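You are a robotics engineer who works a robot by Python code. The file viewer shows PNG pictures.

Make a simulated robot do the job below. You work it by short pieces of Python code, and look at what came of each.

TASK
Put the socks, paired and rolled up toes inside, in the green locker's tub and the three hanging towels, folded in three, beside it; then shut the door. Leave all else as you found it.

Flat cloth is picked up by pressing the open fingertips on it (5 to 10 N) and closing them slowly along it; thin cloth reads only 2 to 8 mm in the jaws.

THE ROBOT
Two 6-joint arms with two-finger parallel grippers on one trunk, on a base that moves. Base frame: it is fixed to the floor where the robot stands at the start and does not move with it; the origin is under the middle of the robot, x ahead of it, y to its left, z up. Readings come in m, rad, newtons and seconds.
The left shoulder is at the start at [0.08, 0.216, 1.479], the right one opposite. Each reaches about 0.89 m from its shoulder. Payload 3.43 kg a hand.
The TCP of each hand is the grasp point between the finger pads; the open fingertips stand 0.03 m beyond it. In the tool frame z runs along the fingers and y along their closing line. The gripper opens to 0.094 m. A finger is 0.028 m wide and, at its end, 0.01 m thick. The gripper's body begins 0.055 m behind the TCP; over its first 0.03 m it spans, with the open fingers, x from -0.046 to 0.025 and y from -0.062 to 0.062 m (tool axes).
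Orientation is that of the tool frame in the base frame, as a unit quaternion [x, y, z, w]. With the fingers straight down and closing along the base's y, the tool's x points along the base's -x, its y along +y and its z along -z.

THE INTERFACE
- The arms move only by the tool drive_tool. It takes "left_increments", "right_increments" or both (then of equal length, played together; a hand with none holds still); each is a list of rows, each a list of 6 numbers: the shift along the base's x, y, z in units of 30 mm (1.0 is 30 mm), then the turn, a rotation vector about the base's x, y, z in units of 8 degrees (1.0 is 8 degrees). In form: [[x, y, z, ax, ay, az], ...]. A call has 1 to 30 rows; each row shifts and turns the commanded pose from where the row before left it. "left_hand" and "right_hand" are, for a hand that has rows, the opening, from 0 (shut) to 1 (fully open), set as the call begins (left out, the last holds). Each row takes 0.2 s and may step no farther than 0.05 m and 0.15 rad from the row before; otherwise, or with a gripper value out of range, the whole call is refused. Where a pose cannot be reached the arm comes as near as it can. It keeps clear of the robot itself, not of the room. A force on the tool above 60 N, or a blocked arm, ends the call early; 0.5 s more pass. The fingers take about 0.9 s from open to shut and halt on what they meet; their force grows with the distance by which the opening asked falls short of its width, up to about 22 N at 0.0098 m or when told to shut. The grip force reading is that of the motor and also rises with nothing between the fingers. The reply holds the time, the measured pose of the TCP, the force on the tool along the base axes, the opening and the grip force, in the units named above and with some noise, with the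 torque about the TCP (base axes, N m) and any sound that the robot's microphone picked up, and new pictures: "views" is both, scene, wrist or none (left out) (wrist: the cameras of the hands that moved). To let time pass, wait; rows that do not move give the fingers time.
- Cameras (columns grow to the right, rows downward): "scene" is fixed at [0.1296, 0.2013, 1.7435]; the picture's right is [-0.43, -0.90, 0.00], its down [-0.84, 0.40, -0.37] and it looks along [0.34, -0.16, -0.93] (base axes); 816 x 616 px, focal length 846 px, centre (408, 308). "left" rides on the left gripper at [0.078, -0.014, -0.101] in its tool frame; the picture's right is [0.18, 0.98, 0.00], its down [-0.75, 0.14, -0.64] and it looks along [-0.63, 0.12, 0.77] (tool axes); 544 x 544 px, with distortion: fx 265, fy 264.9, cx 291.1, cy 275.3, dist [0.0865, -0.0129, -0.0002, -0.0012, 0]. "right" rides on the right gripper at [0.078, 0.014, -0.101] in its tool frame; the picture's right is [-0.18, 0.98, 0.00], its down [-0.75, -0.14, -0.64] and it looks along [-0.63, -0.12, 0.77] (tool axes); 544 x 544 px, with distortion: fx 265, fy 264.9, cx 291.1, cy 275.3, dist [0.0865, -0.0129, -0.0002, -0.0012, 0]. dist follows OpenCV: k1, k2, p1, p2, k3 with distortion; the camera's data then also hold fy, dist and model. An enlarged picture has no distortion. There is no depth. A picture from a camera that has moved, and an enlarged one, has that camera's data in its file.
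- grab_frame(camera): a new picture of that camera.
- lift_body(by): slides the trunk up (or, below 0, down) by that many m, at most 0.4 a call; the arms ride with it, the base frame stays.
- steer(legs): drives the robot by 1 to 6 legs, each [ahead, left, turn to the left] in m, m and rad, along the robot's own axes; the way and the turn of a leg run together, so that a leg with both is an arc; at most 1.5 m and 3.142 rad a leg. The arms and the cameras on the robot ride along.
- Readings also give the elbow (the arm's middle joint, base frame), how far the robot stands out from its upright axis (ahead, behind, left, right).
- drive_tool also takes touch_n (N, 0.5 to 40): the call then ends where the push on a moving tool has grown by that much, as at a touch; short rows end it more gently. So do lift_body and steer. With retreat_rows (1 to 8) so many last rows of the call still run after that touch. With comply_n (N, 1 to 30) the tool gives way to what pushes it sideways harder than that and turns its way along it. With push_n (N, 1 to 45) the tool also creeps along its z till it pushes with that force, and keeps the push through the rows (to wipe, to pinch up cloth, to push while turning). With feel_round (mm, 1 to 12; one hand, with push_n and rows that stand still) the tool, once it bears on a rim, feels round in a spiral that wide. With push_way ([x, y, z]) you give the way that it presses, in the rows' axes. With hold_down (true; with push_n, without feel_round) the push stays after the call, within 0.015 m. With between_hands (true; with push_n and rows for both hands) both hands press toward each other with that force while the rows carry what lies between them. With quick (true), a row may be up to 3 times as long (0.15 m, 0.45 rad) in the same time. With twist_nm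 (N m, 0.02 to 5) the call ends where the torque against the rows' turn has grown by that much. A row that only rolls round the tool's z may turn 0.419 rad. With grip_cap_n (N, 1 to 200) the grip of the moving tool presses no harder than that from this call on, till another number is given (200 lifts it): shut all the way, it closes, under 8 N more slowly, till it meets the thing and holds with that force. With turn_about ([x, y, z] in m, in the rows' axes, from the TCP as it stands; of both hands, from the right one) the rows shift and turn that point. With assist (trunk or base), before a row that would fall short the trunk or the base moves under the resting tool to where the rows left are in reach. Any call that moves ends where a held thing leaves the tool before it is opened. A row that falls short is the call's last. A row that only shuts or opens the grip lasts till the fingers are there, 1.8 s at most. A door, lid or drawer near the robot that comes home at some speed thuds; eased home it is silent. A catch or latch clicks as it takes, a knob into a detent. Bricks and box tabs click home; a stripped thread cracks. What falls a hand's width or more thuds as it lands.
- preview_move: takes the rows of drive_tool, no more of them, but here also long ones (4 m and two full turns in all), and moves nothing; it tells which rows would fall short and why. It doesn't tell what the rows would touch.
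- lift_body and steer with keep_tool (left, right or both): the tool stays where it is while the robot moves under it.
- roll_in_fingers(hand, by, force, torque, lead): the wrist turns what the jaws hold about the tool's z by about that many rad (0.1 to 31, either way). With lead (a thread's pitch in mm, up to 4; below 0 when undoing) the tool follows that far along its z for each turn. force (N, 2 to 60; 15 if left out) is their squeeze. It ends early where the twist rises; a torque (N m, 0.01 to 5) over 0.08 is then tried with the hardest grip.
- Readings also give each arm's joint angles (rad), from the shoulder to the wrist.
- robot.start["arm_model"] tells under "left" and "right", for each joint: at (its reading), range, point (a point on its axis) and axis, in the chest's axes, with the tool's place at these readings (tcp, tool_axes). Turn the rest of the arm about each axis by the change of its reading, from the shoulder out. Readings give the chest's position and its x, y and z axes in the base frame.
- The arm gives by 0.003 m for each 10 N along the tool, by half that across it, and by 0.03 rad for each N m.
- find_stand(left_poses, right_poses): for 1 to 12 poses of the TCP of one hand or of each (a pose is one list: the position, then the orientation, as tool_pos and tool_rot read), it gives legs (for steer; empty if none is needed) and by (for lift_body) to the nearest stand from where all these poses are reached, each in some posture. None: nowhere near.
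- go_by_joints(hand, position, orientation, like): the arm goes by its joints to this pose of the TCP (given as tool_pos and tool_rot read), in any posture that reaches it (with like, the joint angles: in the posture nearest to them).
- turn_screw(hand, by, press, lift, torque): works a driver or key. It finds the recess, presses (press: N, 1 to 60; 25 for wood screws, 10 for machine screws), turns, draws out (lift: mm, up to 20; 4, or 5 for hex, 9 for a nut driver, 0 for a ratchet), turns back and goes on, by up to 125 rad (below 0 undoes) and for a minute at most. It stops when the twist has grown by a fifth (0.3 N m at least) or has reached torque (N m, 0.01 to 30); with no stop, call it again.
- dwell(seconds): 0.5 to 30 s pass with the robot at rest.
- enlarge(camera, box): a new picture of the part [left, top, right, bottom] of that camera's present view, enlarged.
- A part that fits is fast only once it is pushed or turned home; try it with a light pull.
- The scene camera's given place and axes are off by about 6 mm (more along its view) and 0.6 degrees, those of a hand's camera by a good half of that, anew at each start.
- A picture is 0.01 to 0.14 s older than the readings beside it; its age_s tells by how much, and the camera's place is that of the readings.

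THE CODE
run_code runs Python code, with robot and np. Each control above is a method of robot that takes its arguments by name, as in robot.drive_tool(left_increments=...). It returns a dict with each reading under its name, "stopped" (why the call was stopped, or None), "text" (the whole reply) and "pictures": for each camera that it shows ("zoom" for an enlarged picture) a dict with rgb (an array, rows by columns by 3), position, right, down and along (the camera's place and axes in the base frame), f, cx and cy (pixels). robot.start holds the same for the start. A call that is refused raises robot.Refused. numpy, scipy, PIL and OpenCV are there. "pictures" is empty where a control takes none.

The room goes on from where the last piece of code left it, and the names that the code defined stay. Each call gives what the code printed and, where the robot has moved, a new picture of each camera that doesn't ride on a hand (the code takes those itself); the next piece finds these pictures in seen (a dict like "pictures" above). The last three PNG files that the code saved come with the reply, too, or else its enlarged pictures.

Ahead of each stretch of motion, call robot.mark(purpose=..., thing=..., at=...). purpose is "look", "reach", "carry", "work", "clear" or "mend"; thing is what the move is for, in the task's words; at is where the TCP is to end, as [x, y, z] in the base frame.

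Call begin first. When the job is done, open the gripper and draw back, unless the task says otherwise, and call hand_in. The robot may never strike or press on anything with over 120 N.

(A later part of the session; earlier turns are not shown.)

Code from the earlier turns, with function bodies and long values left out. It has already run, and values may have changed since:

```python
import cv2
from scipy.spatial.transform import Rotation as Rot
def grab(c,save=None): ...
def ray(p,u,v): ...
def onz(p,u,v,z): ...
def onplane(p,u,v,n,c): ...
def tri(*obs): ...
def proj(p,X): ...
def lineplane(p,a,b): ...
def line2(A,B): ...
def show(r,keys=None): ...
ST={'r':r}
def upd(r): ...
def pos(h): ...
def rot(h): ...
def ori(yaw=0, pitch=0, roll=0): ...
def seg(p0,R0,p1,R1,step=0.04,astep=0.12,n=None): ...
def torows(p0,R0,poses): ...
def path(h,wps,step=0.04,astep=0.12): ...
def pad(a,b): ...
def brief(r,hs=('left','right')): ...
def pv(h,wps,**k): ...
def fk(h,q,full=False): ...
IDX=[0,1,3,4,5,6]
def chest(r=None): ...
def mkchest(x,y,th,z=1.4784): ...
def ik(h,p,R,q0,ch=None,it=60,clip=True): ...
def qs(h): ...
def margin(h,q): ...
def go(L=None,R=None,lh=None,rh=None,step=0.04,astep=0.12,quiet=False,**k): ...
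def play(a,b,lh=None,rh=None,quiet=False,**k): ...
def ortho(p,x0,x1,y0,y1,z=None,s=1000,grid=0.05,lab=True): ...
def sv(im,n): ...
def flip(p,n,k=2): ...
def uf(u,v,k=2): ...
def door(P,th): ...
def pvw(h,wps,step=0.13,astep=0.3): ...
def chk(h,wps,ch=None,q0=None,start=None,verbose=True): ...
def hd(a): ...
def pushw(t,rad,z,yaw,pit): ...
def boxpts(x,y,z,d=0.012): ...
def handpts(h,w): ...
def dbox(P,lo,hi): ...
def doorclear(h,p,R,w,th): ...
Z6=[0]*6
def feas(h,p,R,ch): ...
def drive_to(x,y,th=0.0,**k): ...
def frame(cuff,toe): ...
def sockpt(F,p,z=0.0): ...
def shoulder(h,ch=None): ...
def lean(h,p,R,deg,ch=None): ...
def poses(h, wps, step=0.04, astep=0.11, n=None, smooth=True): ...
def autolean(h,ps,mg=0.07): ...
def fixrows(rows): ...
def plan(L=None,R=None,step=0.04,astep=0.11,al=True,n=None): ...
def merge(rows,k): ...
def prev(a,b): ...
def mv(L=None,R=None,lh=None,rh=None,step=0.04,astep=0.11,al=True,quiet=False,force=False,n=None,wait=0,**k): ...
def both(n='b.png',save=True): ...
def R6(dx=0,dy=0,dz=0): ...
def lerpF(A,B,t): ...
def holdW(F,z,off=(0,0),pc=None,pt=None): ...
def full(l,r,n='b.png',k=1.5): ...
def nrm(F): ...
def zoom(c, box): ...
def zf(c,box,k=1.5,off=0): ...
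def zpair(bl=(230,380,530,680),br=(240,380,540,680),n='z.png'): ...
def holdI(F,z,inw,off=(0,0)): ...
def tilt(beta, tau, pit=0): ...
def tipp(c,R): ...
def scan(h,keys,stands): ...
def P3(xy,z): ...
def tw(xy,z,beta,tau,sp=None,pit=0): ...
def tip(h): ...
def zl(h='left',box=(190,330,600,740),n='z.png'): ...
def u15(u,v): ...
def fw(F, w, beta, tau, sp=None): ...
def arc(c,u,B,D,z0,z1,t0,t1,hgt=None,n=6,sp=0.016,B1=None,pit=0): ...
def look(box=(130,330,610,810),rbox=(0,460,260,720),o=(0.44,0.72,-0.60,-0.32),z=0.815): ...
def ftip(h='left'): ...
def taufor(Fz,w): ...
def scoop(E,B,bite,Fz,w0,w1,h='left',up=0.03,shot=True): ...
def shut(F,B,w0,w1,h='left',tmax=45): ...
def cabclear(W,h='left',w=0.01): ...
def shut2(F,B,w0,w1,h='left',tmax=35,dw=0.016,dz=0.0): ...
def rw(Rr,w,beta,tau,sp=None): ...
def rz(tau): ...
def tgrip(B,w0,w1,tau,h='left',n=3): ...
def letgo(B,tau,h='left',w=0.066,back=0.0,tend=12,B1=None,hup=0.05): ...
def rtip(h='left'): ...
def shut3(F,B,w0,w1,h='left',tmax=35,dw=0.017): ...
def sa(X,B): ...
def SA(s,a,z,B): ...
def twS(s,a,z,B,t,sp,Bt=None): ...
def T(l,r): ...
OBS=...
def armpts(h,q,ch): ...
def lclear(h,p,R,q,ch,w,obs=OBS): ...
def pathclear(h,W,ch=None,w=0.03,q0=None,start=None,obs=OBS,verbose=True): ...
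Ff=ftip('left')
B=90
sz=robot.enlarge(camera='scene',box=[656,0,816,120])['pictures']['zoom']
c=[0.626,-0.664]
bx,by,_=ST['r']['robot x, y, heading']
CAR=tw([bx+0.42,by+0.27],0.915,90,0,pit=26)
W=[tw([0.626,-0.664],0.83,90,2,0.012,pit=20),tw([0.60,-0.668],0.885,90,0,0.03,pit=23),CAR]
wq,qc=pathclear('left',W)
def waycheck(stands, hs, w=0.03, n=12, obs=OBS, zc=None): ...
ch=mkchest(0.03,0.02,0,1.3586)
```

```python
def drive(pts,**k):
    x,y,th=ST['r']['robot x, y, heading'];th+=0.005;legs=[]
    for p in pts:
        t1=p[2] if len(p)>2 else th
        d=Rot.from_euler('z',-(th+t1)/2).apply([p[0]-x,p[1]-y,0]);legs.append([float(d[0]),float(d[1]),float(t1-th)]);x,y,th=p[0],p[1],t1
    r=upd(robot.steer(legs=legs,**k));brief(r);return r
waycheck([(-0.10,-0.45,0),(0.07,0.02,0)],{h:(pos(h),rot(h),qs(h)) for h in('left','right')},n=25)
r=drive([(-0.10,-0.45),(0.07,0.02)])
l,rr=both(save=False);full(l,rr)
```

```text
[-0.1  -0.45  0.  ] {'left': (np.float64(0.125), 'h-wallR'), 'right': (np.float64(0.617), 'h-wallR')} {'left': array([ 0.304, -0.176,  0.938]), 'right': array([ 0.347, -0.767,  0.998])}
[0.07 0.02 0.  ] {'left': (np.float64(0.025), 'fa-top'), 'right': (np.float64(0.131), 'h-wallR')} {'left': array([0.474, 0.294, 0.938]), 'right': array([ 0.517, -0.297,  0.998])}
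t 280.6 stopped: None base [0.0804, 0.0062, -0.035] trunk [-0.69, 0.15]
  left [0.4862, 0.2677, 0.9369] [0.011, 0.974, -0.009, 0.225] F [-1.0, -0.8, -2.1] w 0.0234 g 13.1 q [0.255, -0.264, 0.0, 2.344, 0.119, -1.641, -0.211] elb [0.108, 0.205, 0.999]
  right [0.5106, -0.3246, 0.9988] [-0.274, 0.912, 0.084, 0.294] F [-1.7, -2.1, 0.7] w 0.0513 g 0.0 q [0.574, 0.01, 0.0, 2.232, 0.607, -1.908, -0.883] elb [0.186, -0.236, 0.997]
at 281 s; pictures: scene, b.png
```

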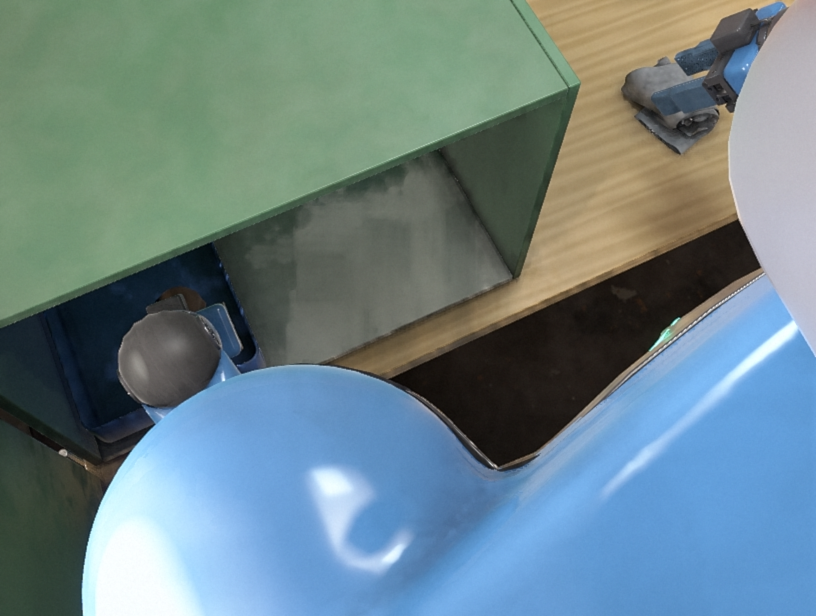

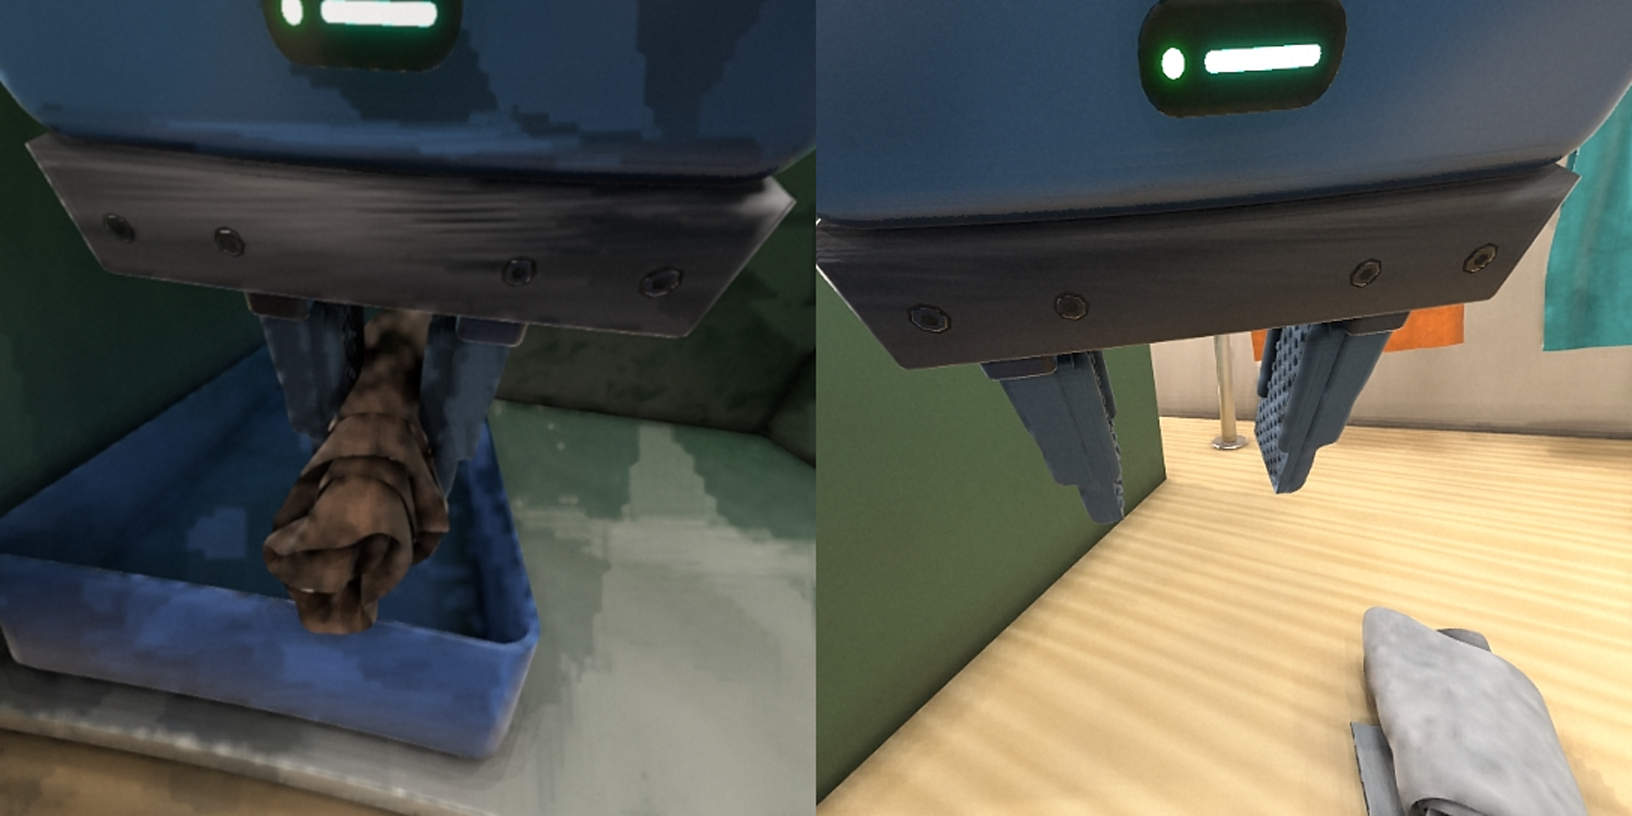

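```python
W=[tw([0.55,0.29],0.918,90,0,0.03,pit=38),tw([0.62,0.305],0.895,90,0,0.03,pit=42),tw([0.70,0.314],0.862,90,0,0.025,pit=33),tw([0.745,0.315],0.838,90,0,0.015,pit=22),tw([0.748,0.315],0.828,90,0,0.008,pit=20)]
wq,qc=pathclear('left',W);print(wq)
assert wq[0]>0.012
mv(L=W,al=False)
l=grab('left');flip(l,'l.png');zl('left',(60,300,760,816))
```

```text
l [0.532 0.29  0.942] clear (np.float64(0.016), 'fa-top') err 0.0000 marg 0.26 j3 ec 0.201 [ 0.32 -0.24  2.27  0.18 -1.38 -0.26]
l [0.6   0.305 0.917] clear (np.float64(0.013), 'h-top') err 0.0000 marg 0.41 j3 ec 0.214 [ 0.31 -0.11  2.03  0.2  -1.22 -0.28]
l [0.684 0.314 0.887] clear (np.float64(0.025), 'h-top') err 0.0000 marg 0.64 j3 ec 0.251 [ 0.26  0.18  1.67  0.13 -1.28 -0.23]
l [0.734 0.315 0.866] clear (np.float64(0.037), 'h-top') err 0.0000 marg 0.65 j5 ec 0.330 [ 0.22  0.42  1.31  0.07 -1.35 -0.19]
l [0.738 0.315 0.856] clear (np.float64(0.041), 'h-wallL') err 0.0000 marg 0.66 j5 ec 0.370 [ 0.22  0.45  1.24  0.06 -1.35 -0.19]
(np.float64(0.013), 'h-top')
t 283.7 stopped: None base [0.0802, 0.006, -0.035] trunk [-0.69, 0.15]
  left [0.7364, 0.3136, 0.8591] [-0.002, 0.985, 0.001, 0.174] F [-2.4, 0.7, 5.5] w 0.0235 g 13.0 q [0.216, 0.452, 0.0, 1.243, 0.063, -1.351, -0.188] elb [0.353, 0.254, 1.049]
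   ["left joints allow a turn about the tool's z of: [2.793, -3.142]"]
at 284 s; pictures: scene, l.png, z.png
```

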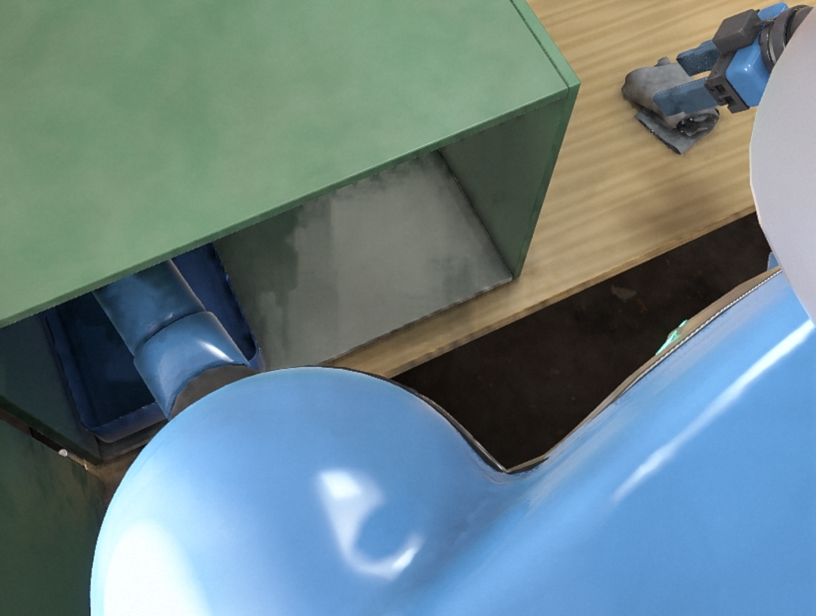

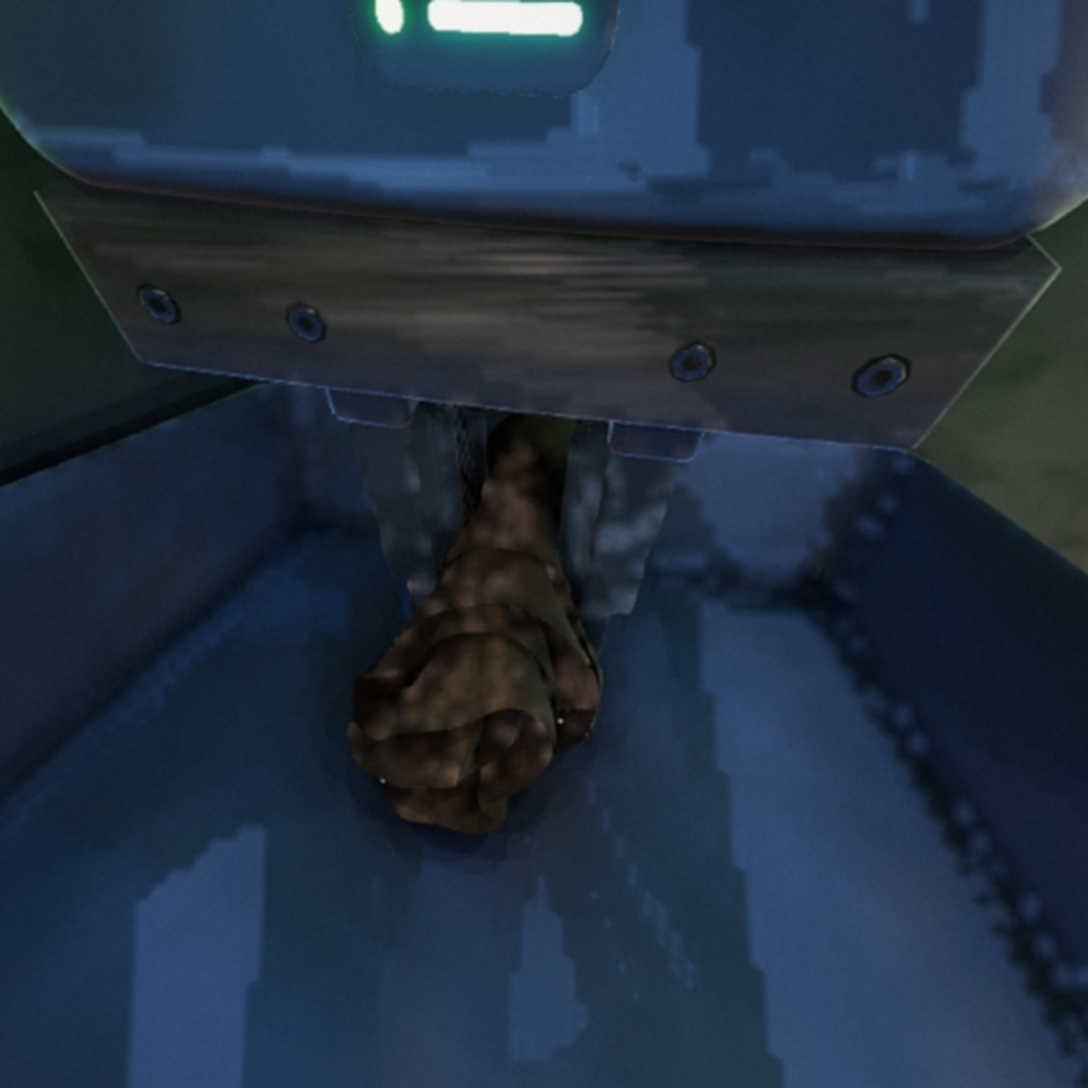

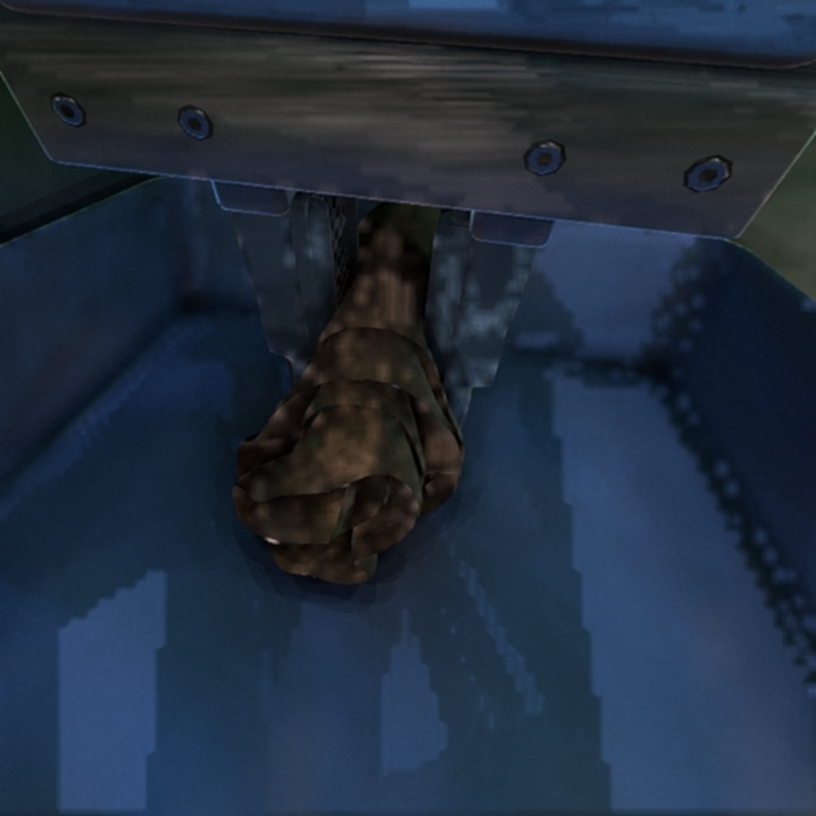

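```python
W=[tw([0.746,0.314],0.834,90,0,pit=20)]
robot.mark(purpose='clear',thing='brown socks',at=[0.47,0.28,0.94])
mv(L=W,lh=1.0,al=False,n=4,grip_cap_n=200)
W=[tw([0.738,0.314],0.862,90,0,0.02,pit=27),tw([0.70,0.312],0.888,90,0,0.03,pit=38)]
wq,qc=pathclear('left',W,w=0.094);assert wq[0]>0.012
mv(L=W,al=False)
def bright(im,g=0.6): return (255*(im/255.)**g).astype(np.uint8)
a=zf('left',(100,330,700,816));sv(cv2.resize(bright(a['rgb'][::-1,::-1]),None,fx=1.5,fy=1.5,interpolation=cv2.INTER_CUBIC),'z.png')
l=grab('left');l2=dict(l);l2['rgb']=bright(l['rgb']);sv(ortho(l2,0.56,0.88,0.18,0.44,z=0.825,s=2500,grid=0.02),'o1.png')
```

```text
t 286.5 stopped: None base [0.0803, 0.0061, -0.035] trunk [-0.69, 0.15]
  left [0.7371, 0.3146, 0.8591] [0.002, 0.985, 0.0, 0.174] F [0.2, -0.5, -2.6] w 0.0938 g 0.2 q [0.22, 0.45, 0.0, 1.248, 0.068, -1.356, -0.199] elb [0.353, 0.254, 1.049]
   ["left joints allow a turn about the tool's z of: [2.793, -3.142]"]
l [0.724 0.314 0.889] clear (np.float64(0.023), 'f-tubR') err 0.0000 marg 0.65 j5 ec 0.344 [ 0.23  0.35  1.47  0.09 -1.35 -0.2 ]
l [0.682 0.312 0.912] clear (np.float64(0.019), 'h-top') err 0.0000 marg 0.69 j5 ec 0.291 [ 0.27  0.14  1.76  0.15 -1.25 -0.23]
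t 287.9 stopped: None base [0.0803, 0.0061, -0.035] trunk [-0.69, 0.15]
  left [0.6815, 0.3124, 0.9118] [-0.001, 0.946, 0.001, 0.324] F [-1.6, 0.9, 0.0] w 0.0938 g 0.1 q [0.265, 0.145, 0.0, 1.759, 0.148, -1.26, -0.23] elb [0.252, 0.239, 1.005]
   ["left joints allow a turn about the tool's z of: [2.618, -3.142]"]
at 288 s; pictures: scene, z.png, o1.png
```

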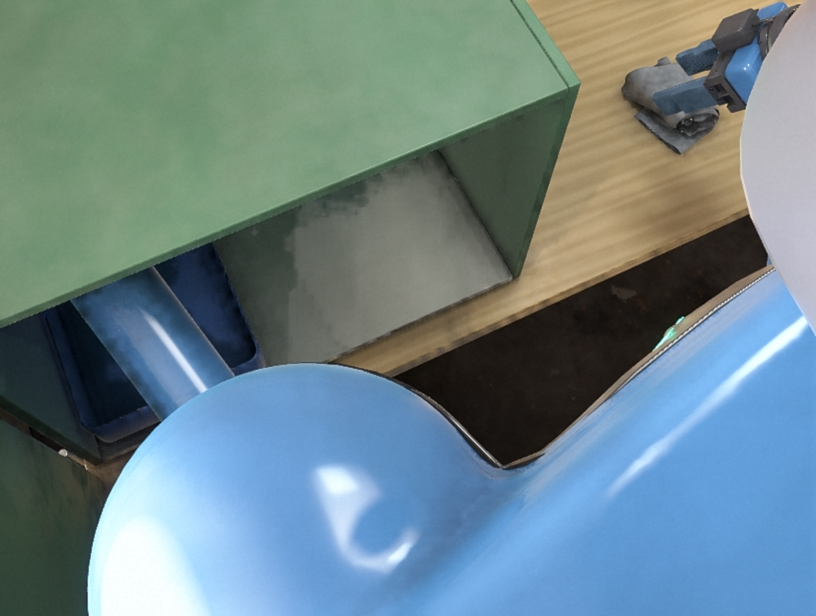

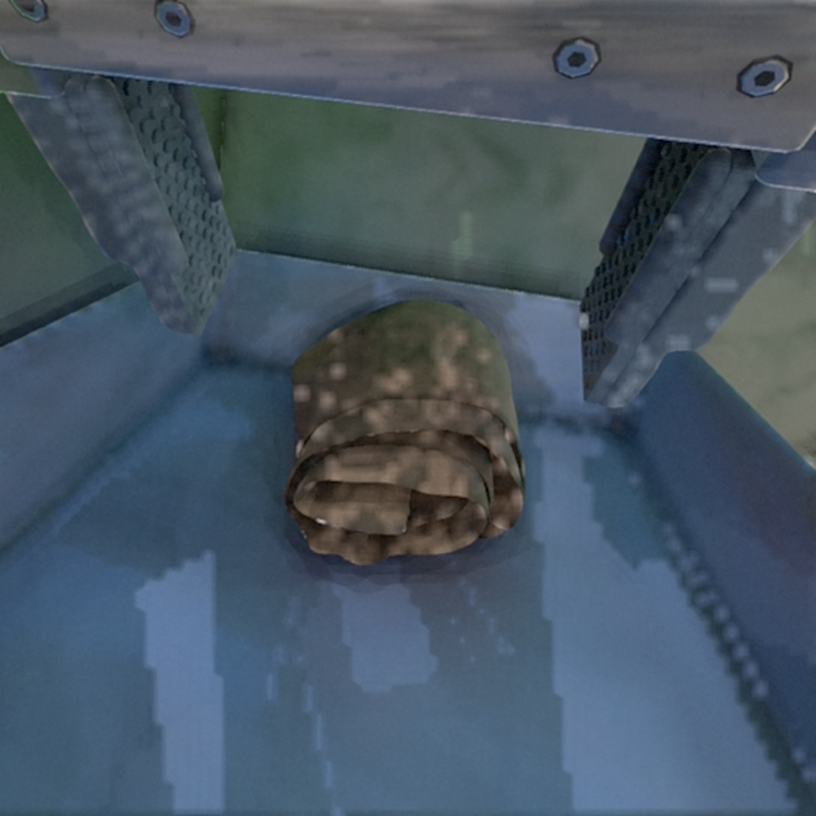

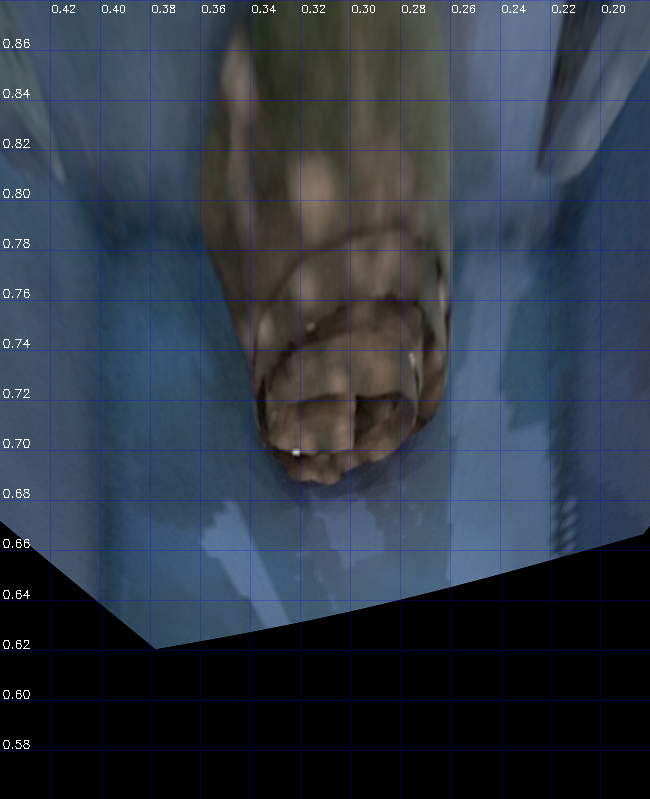

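```python
for uv in [(240,250),(580,300)]: print(onz(a,*uf(*uv,1.5),0.868))
for uv in [(208,355),(622,425)]: print(onz(a,*uf(*uv,1.5),0.822))
bx,by,_=ST['r']['robot x, y, heading']
W=[tw([0.62,0.305],0.892,90,0,0.04,pit=43),tw([0.54,0.285],0.905,90,0,0.04,pit=38),tw([bx+0.42,by+0.262],0.905,92,0,0.04,pit=27)]
wq,qc=pathclear('left',W,w=0.094);assert wq[0]>0.012
mv(L=W,al=False)
l,rr=both(save=False);l2=dict(l);l2['rgb']=bright(l['rgb']);full(l2,rr)
gs=robot.enlarge(camera='scene',box=[596,30,756,170])['pictures']['zoom']
g1=zf('right',(500,560,756,816));sv(cv2.resize(g1['rgb'][::-1,::-1],None,fx=1.5,fy=1.5),'z.png')
```

```text
[0.824  0.4017 0.868 ]
[0.8255 0.2327 0.868 ]
[0.7959 0.4035 0.822 ]
[0.7981 0.2114 0.822 ]
l [0.6   0.305 0.914] clear (np.float64(0.021), 'h-top') err 0.0000 marg 0.54 j3 ec 0.227 [ 0.32 -0.12  2.02  0.21 -1.18 -0.29]
l [0.522 0.285 0.929] clear (np.float64(0.021), 'h-top') err 0.0000 marg 0.31 j3 ec 0.195 [ 0.31 -0.29  2.26  0.18 -1.33 -0.27]
l [0.487 0.268 0.932] clear (np.float64(0.02), 'fa-top') err 0.0000 marg 0.23 j3 ec 0.198 [ 0.23 -0.28  2.34  0.07 -1.59 -0.15]
t 290.1 stopped: None base [0.0803, 0.0061, -0.035] trunk [-0.69, 0.15]
  left [0.4871, 0.2671, 0.9322] [-0.018, 0.972, 0.004, 0.235] F [-0.9, -0.8, -0.7] w 0.0938 g 0.0 q [0.227, -0.283, 0.0, 2.337, 0.075, -1.583, -0.141] elb [0.1, 0.205, 1.0]
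   ["left joints allow a turn about the tool's z of: [2.793, -3.142]"]
at 290 s; pictures: scene, b.png, z.png
```

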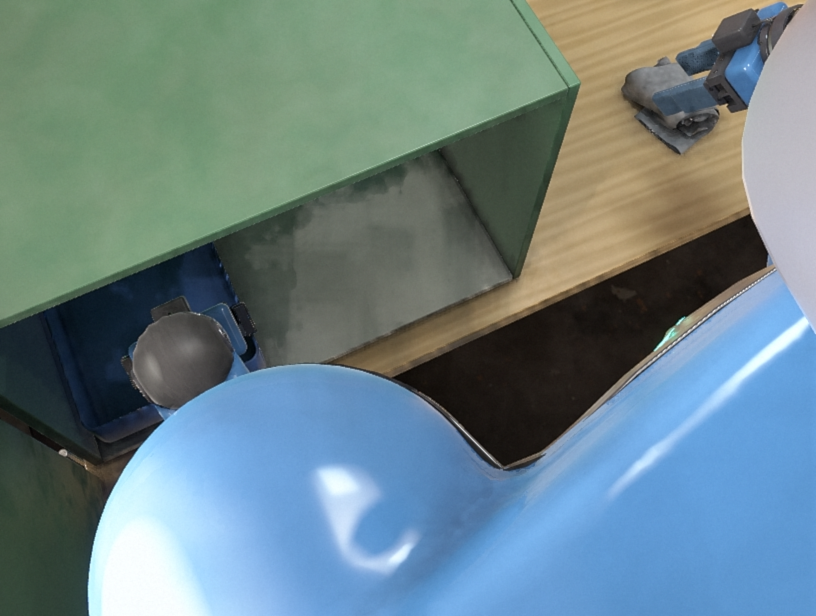

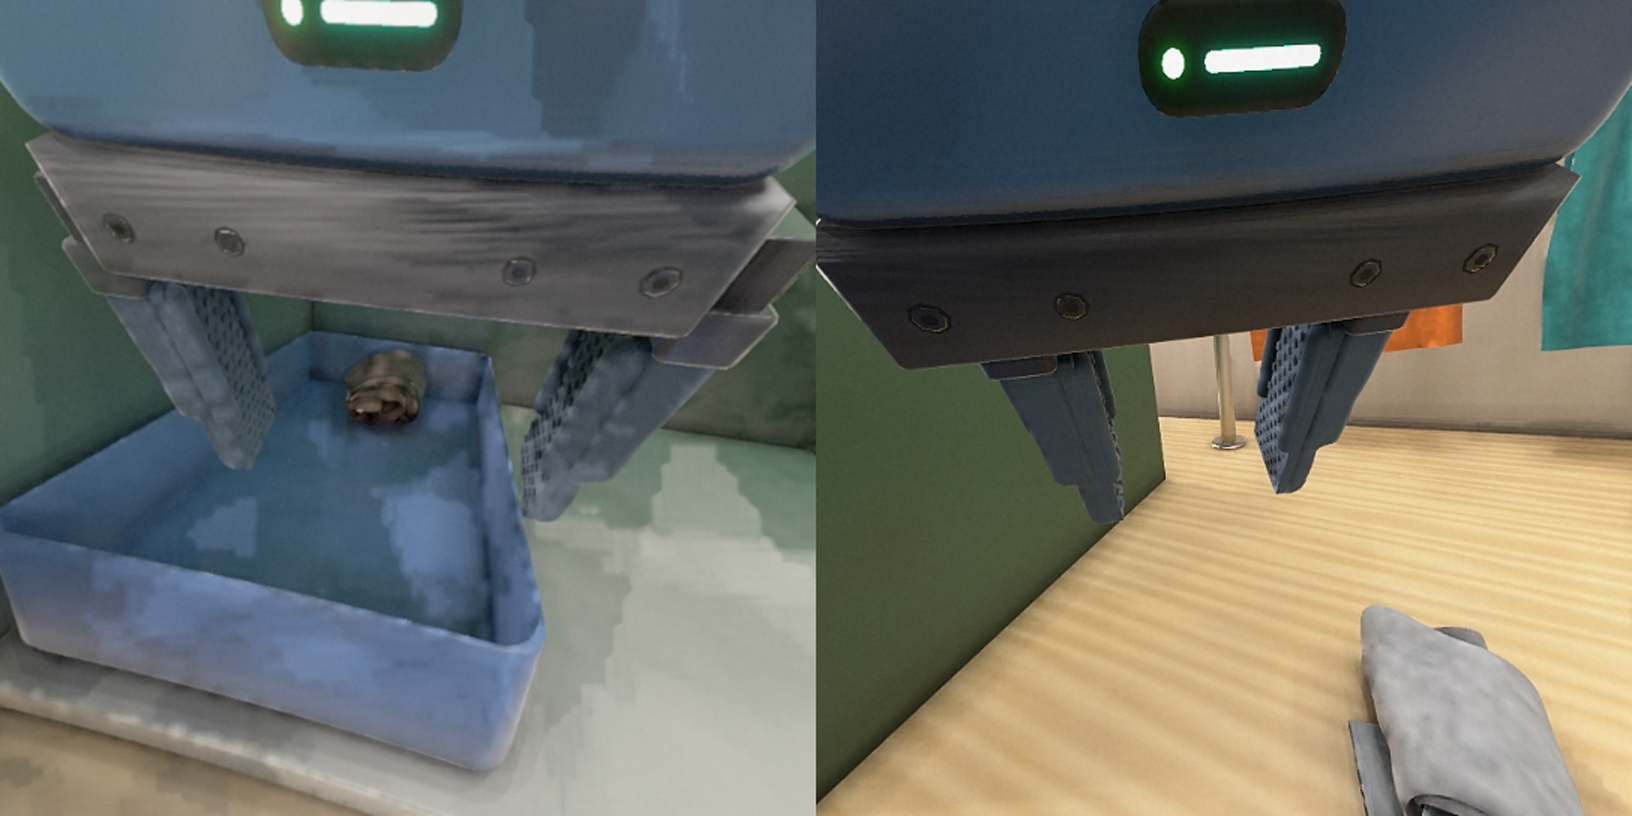

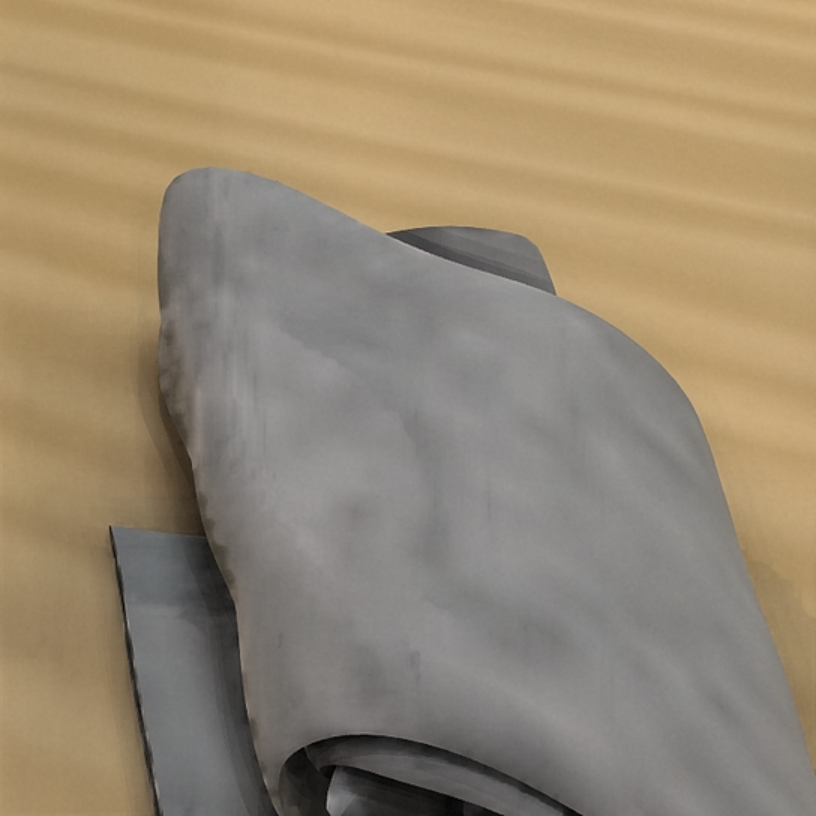

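```python
LIN=l
waycheck([(-0.08,-0.44,-0.035),(0.10,-0.65,-0.01)],{h:(pos(h),rot(h),qs(h)) for h in('left','right')},n=25,w=0.094)
robot.mark(purpose='reach',thing='grey socks',at=[0.575,-0.41,0.838])
r=drive([(-0.08,-0.44),(0.10,-0.65,-0.005)])
a1,a2,L=look(box=(60,300,760,816),rbox=(0,300,360,660),o=(0.46,0.74,-0.56,-0.26),z=0.812)
gs=robot.enlarge(camera='scene',box=[596,30,756,170])['pictures']['zoom'];sv(gs['rgb'],'s.png')
```

```text
[-0.08  -0.44  -0.035] {'left': (np.float64(0.02), 'fa-top'), 'right': (np.float64(0.15), 'f-wallR')} {'left': array([ 0.327, -0.179,  0.932]), 'right': array([ 0.35 , -0.772,  0.999])}
[ 0.1  -0.65 -0.01] {'left': (np.float64(0.085), 'f-wallR'), 'right': (np.float64(0.607), 'f-wallR')} {'left': array([ 0.5  , -0.379,  0.932]), 'right': array([ 0.538, -0.971,  0.999])}
t 295.9 stopped: None base [0.1067, -0.6565, -0.002] trunk [-0.69, 0.15]
  left [0.5094, -0.3831, 0.9315] [-0.032, 0.971, 0.007, 0.235] F [-0.3, 0.8, -1.7] w 0.0938 g 0.1 q [0.225, -0.284, 0.0, 2.335, 0.073, -1.581, -0.14] elb [0.124, -0.455, 1.0]
  right [0.5498, -0.9747, 0.9981] [-0.287, 0.908, 0.09, 0.293] F [0.0, -0.5, 1.4] w 0.0513 g 0.0 q [0.574, 0.01, 0.0, 2.232, 0.607, -1.908, -0.883] elb [0.223, -0.894, 0.997]
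at 296 s; pictures: scene, z1.png, o1.png, s.png
```

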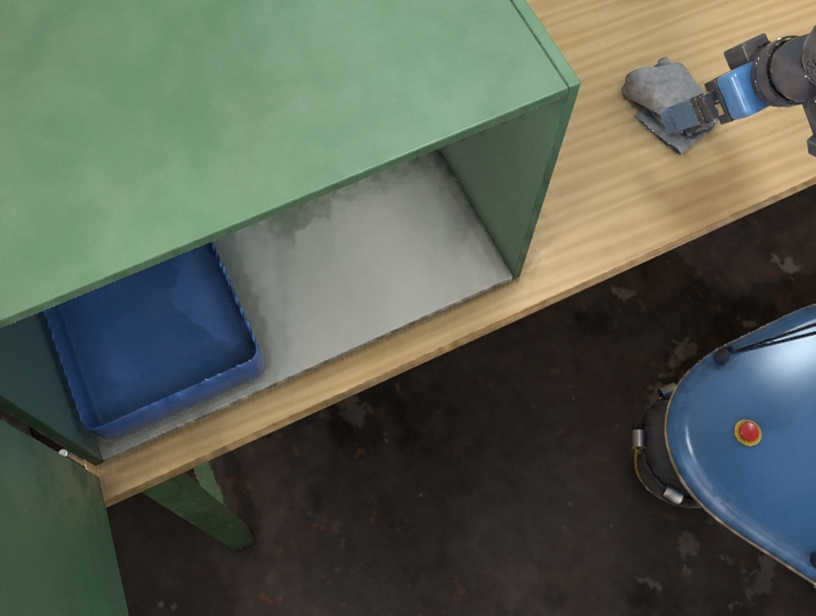

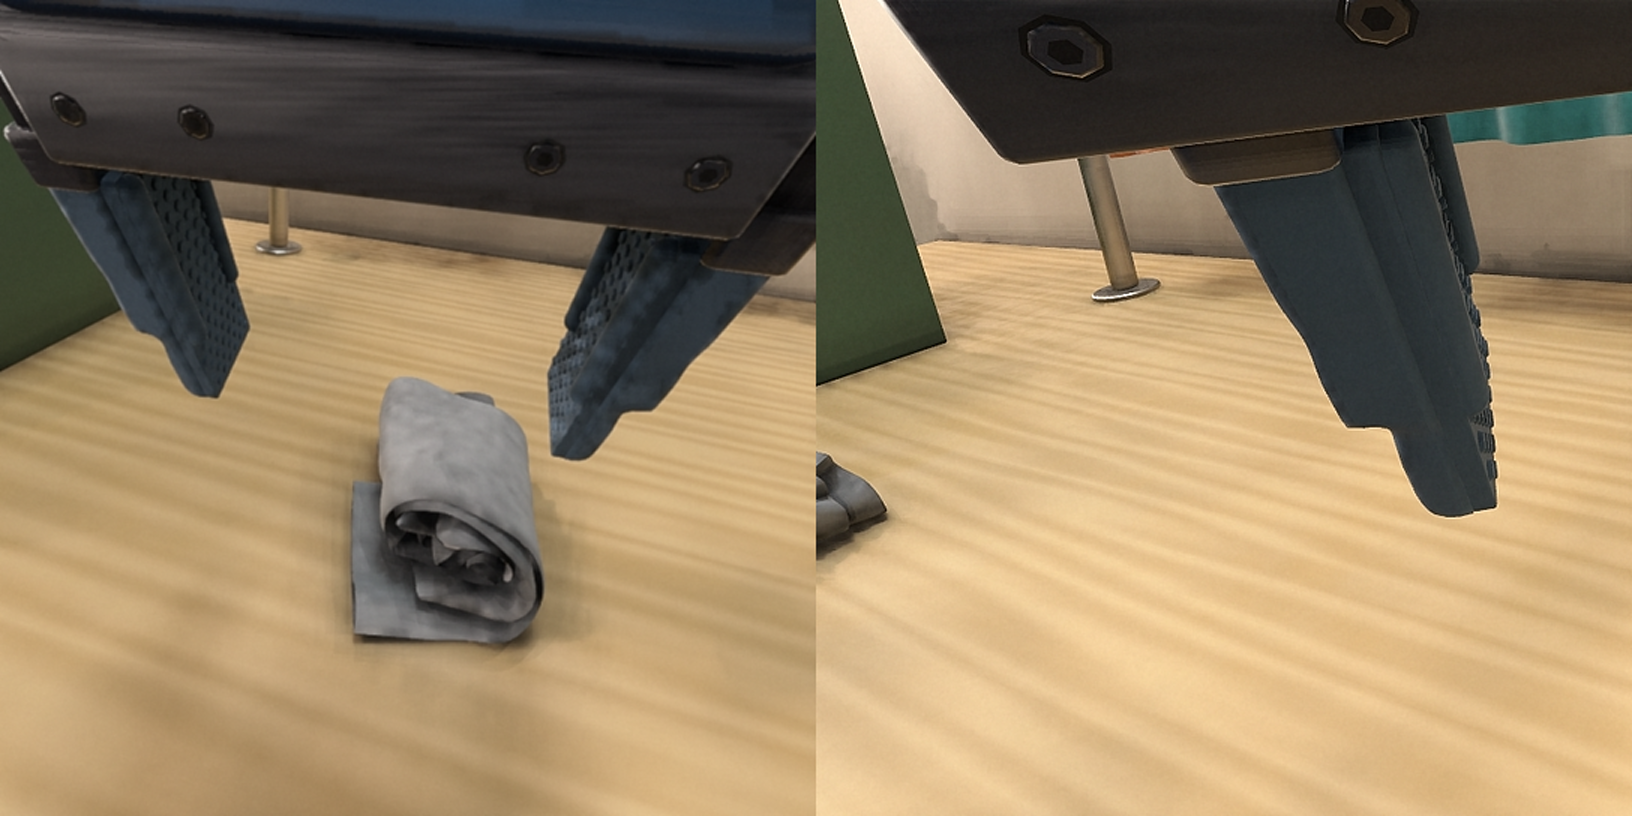

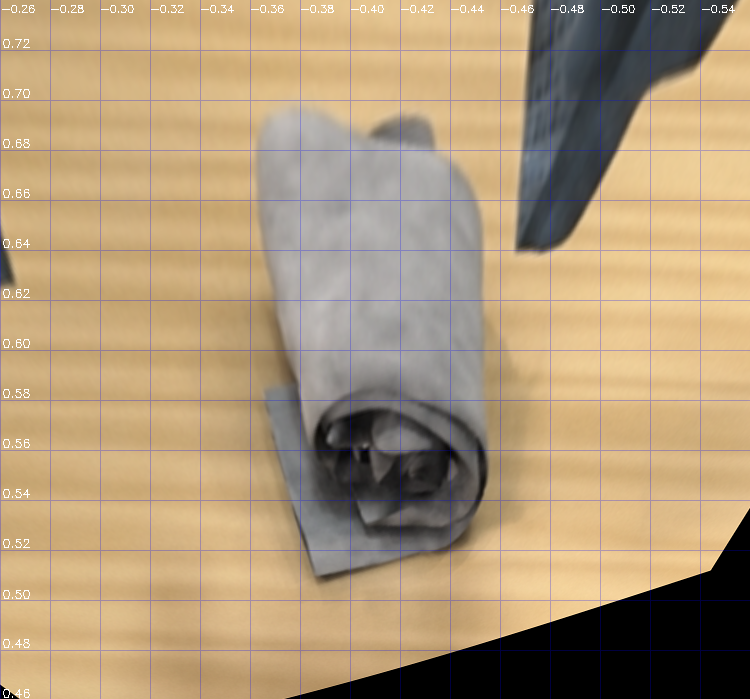

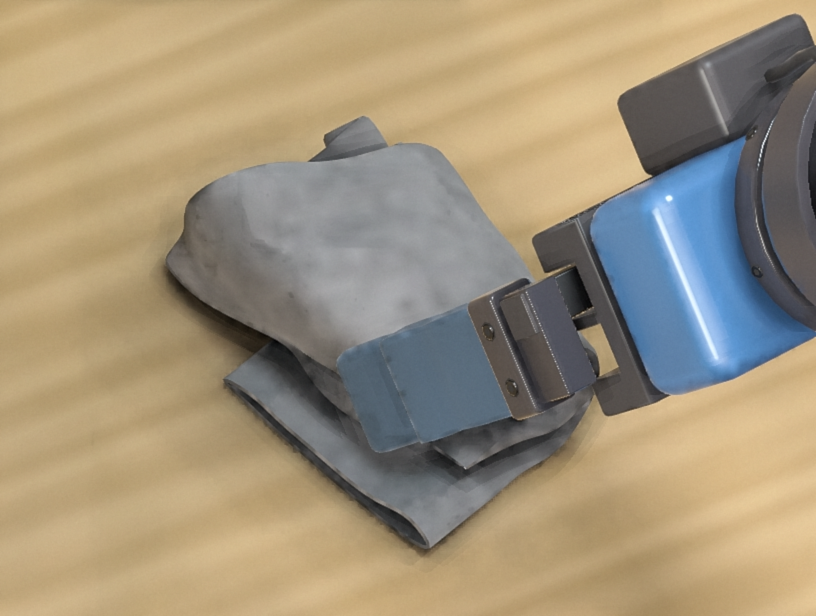

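```python
e1=zf('left',(340,580,560,800));e2=zf('right',(0,470,90,560))
sv(cv2.resize(np.hstack([bright(e1['rgb'][::-1,::-1],0.7),bright(e2['rgb'][::-1,::-1],0.7)]),None,fx=1.5,fy=1.5,interpolation=cv2.INTER_CUBIC),'z.png')
for n,l,s in [('core tip',(490,395),(362,118)),('cuff near',(355,635),(428,547)),('cuff far',(353,483),(225,381)),('inner cuff',(418,603),(466,468)),('far front top',(400,378),(215,185))]:
    print(n,tri((a1,*uf(*l,1.5)),(gs,*s)))
```

```text
core tip (array([ 0.6389, -0.4214,  0.8371]), [0.0077, 0.0077])
cuff near (array([ 0.5225, -0.3831,  0.7862]), [0.003, 0.003])
cuff far (array([ 0.5987, -0.3587,  0.7907]), [0.0051, 0.0051])
inner cuff (array([ 0.5388, -0.4053,  0.7923]), [0.0034, 0.0034])
far front top (array([ 0.639 , -0.3698,  0.8358]), [0.0083, 0.0083])
at 296 s; pictures: z.png
```

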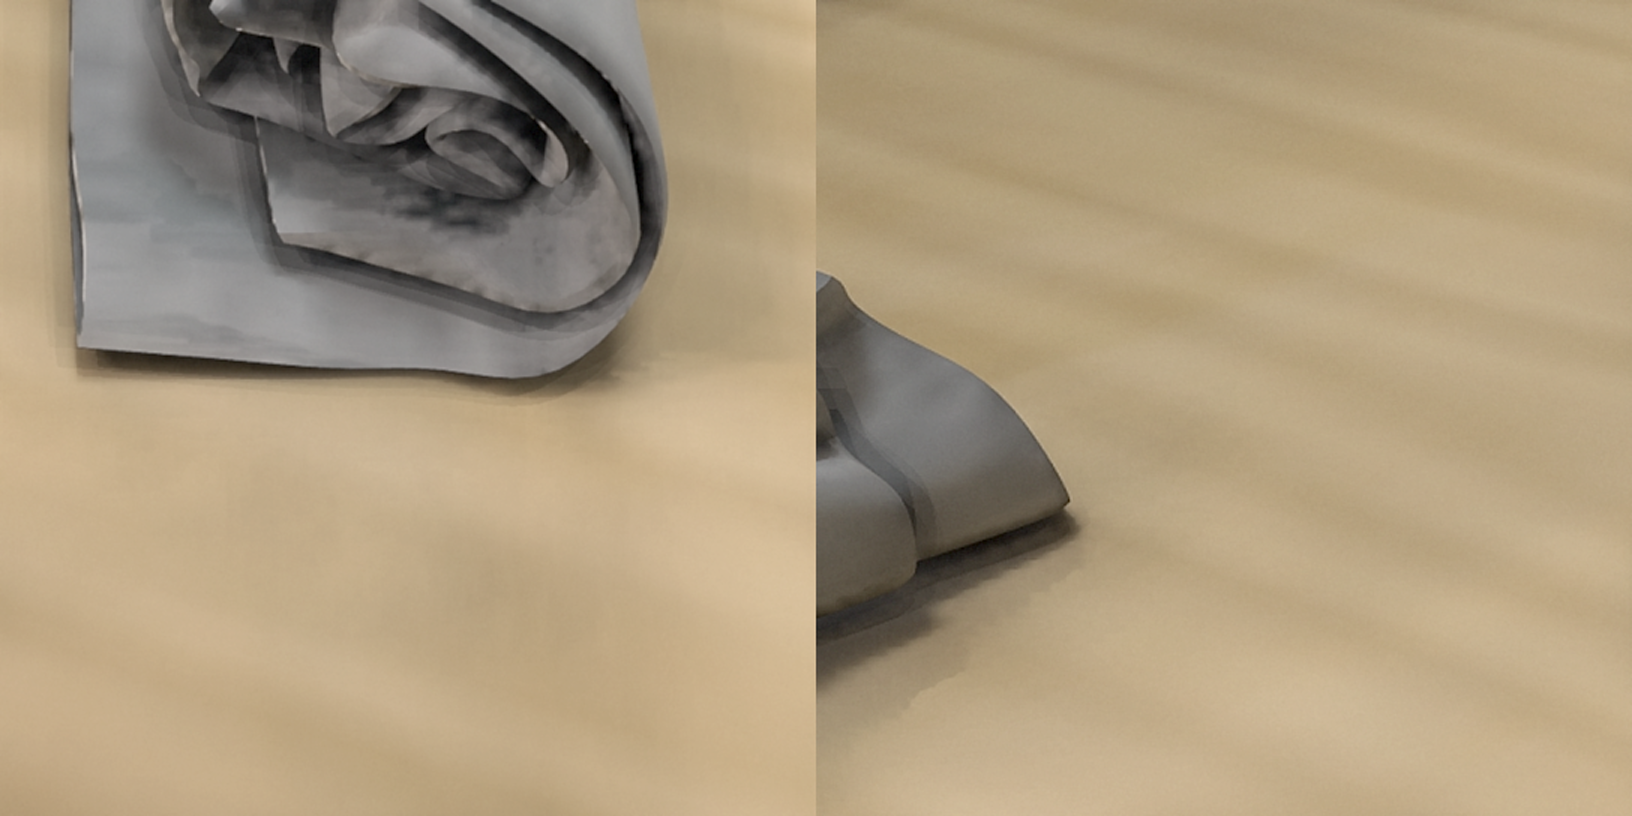

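```python
B=98;c=[0.579,-0.412]
W=[tw([0.565,-0.408],0.865,96,0,0.03,pit=21),tw(c,0.835,B,0,0.015,pit=20),tw(c,0.8085,B,0,0.008,pit=20)]
mv(L=W,al=False)
a1,a2,L=look(box=(60,300,760,816),rbox=(0,300,360,660),o=None)
```

```text
t 297.9 stopped: None base [0.1066, -0.6565, -0.002] trunk [-0.69, 0.15]
  left [0.5685, -0.4123, 0.8366] [-0.068, 0.982, 0.013, 0.174] F [-0.1, -1.1, -0.9] w 0.0938 g 0.0 q [0.058, -0.12, 0.0, 1.916, -0.028, -1.447, 0.079] elb [0.181, -0.441, 0.995]
   ["left joints allow a turn about the tool's z of: [2.967, -2.793]"]
at 298 s; pictures: scene, z1.png
```

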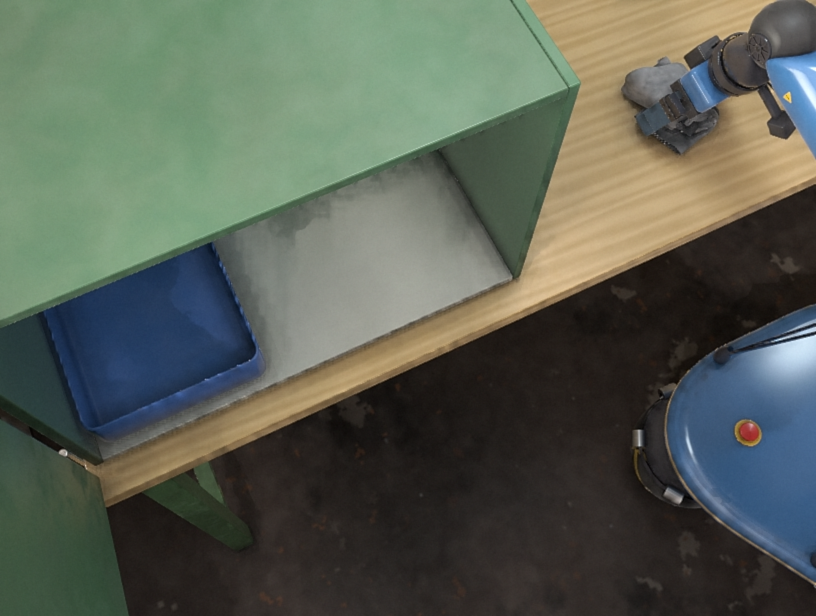

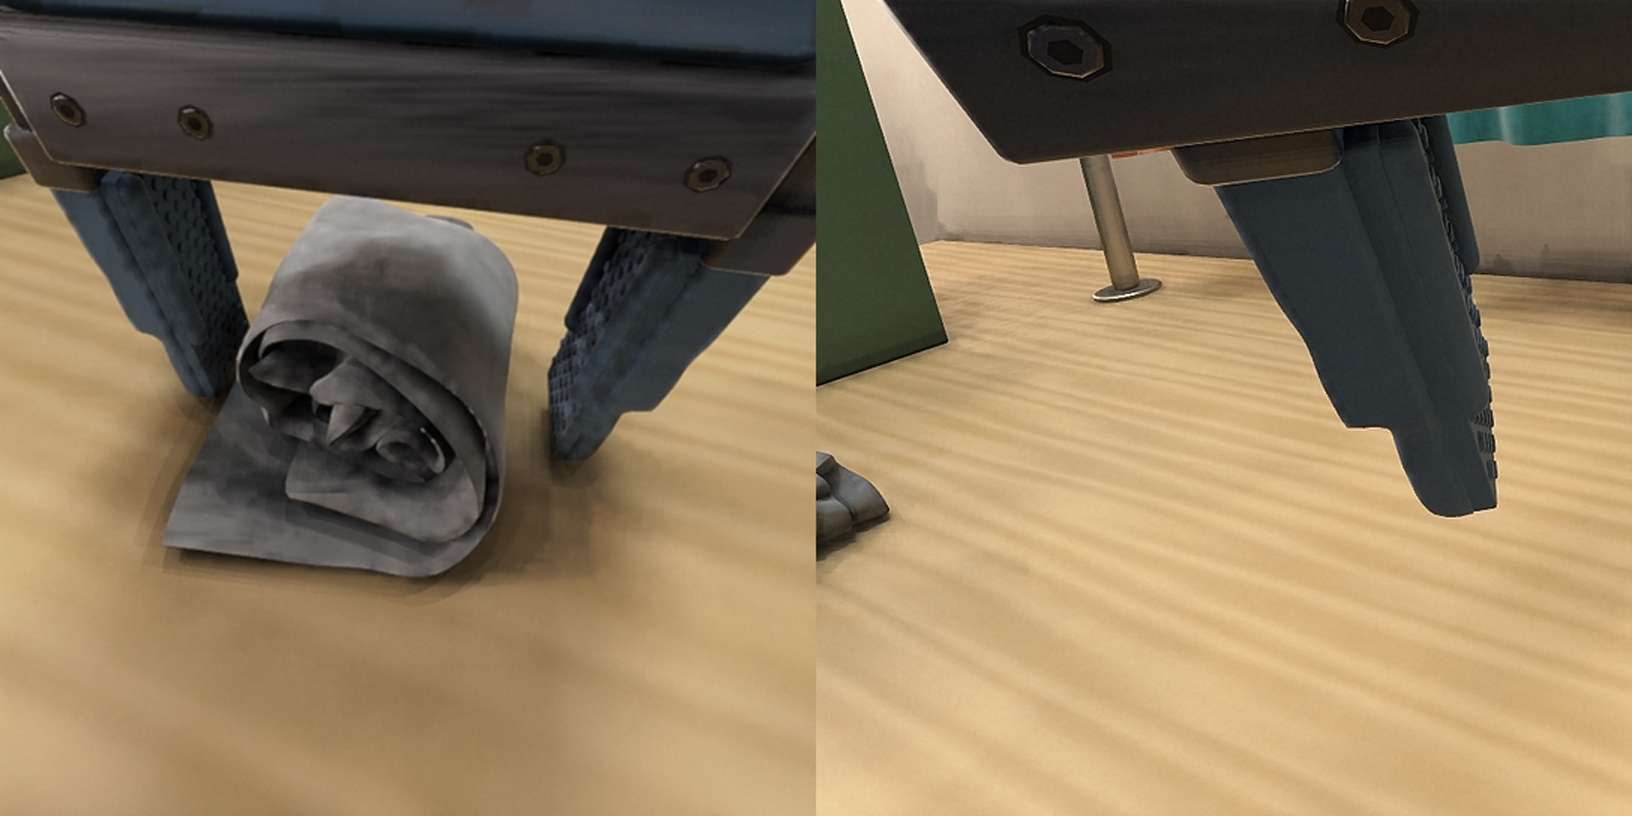

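```python
e1=zf('left',(250,470,500,720));sv(cv2.resize(bright(e1['rgb'][::-1,::-1],0.6),None,fx=2,fy=2,interpolation=cv2.INTER_CUBIC),'z.png')
```

```text
at 298 s; pictures: z.png
```

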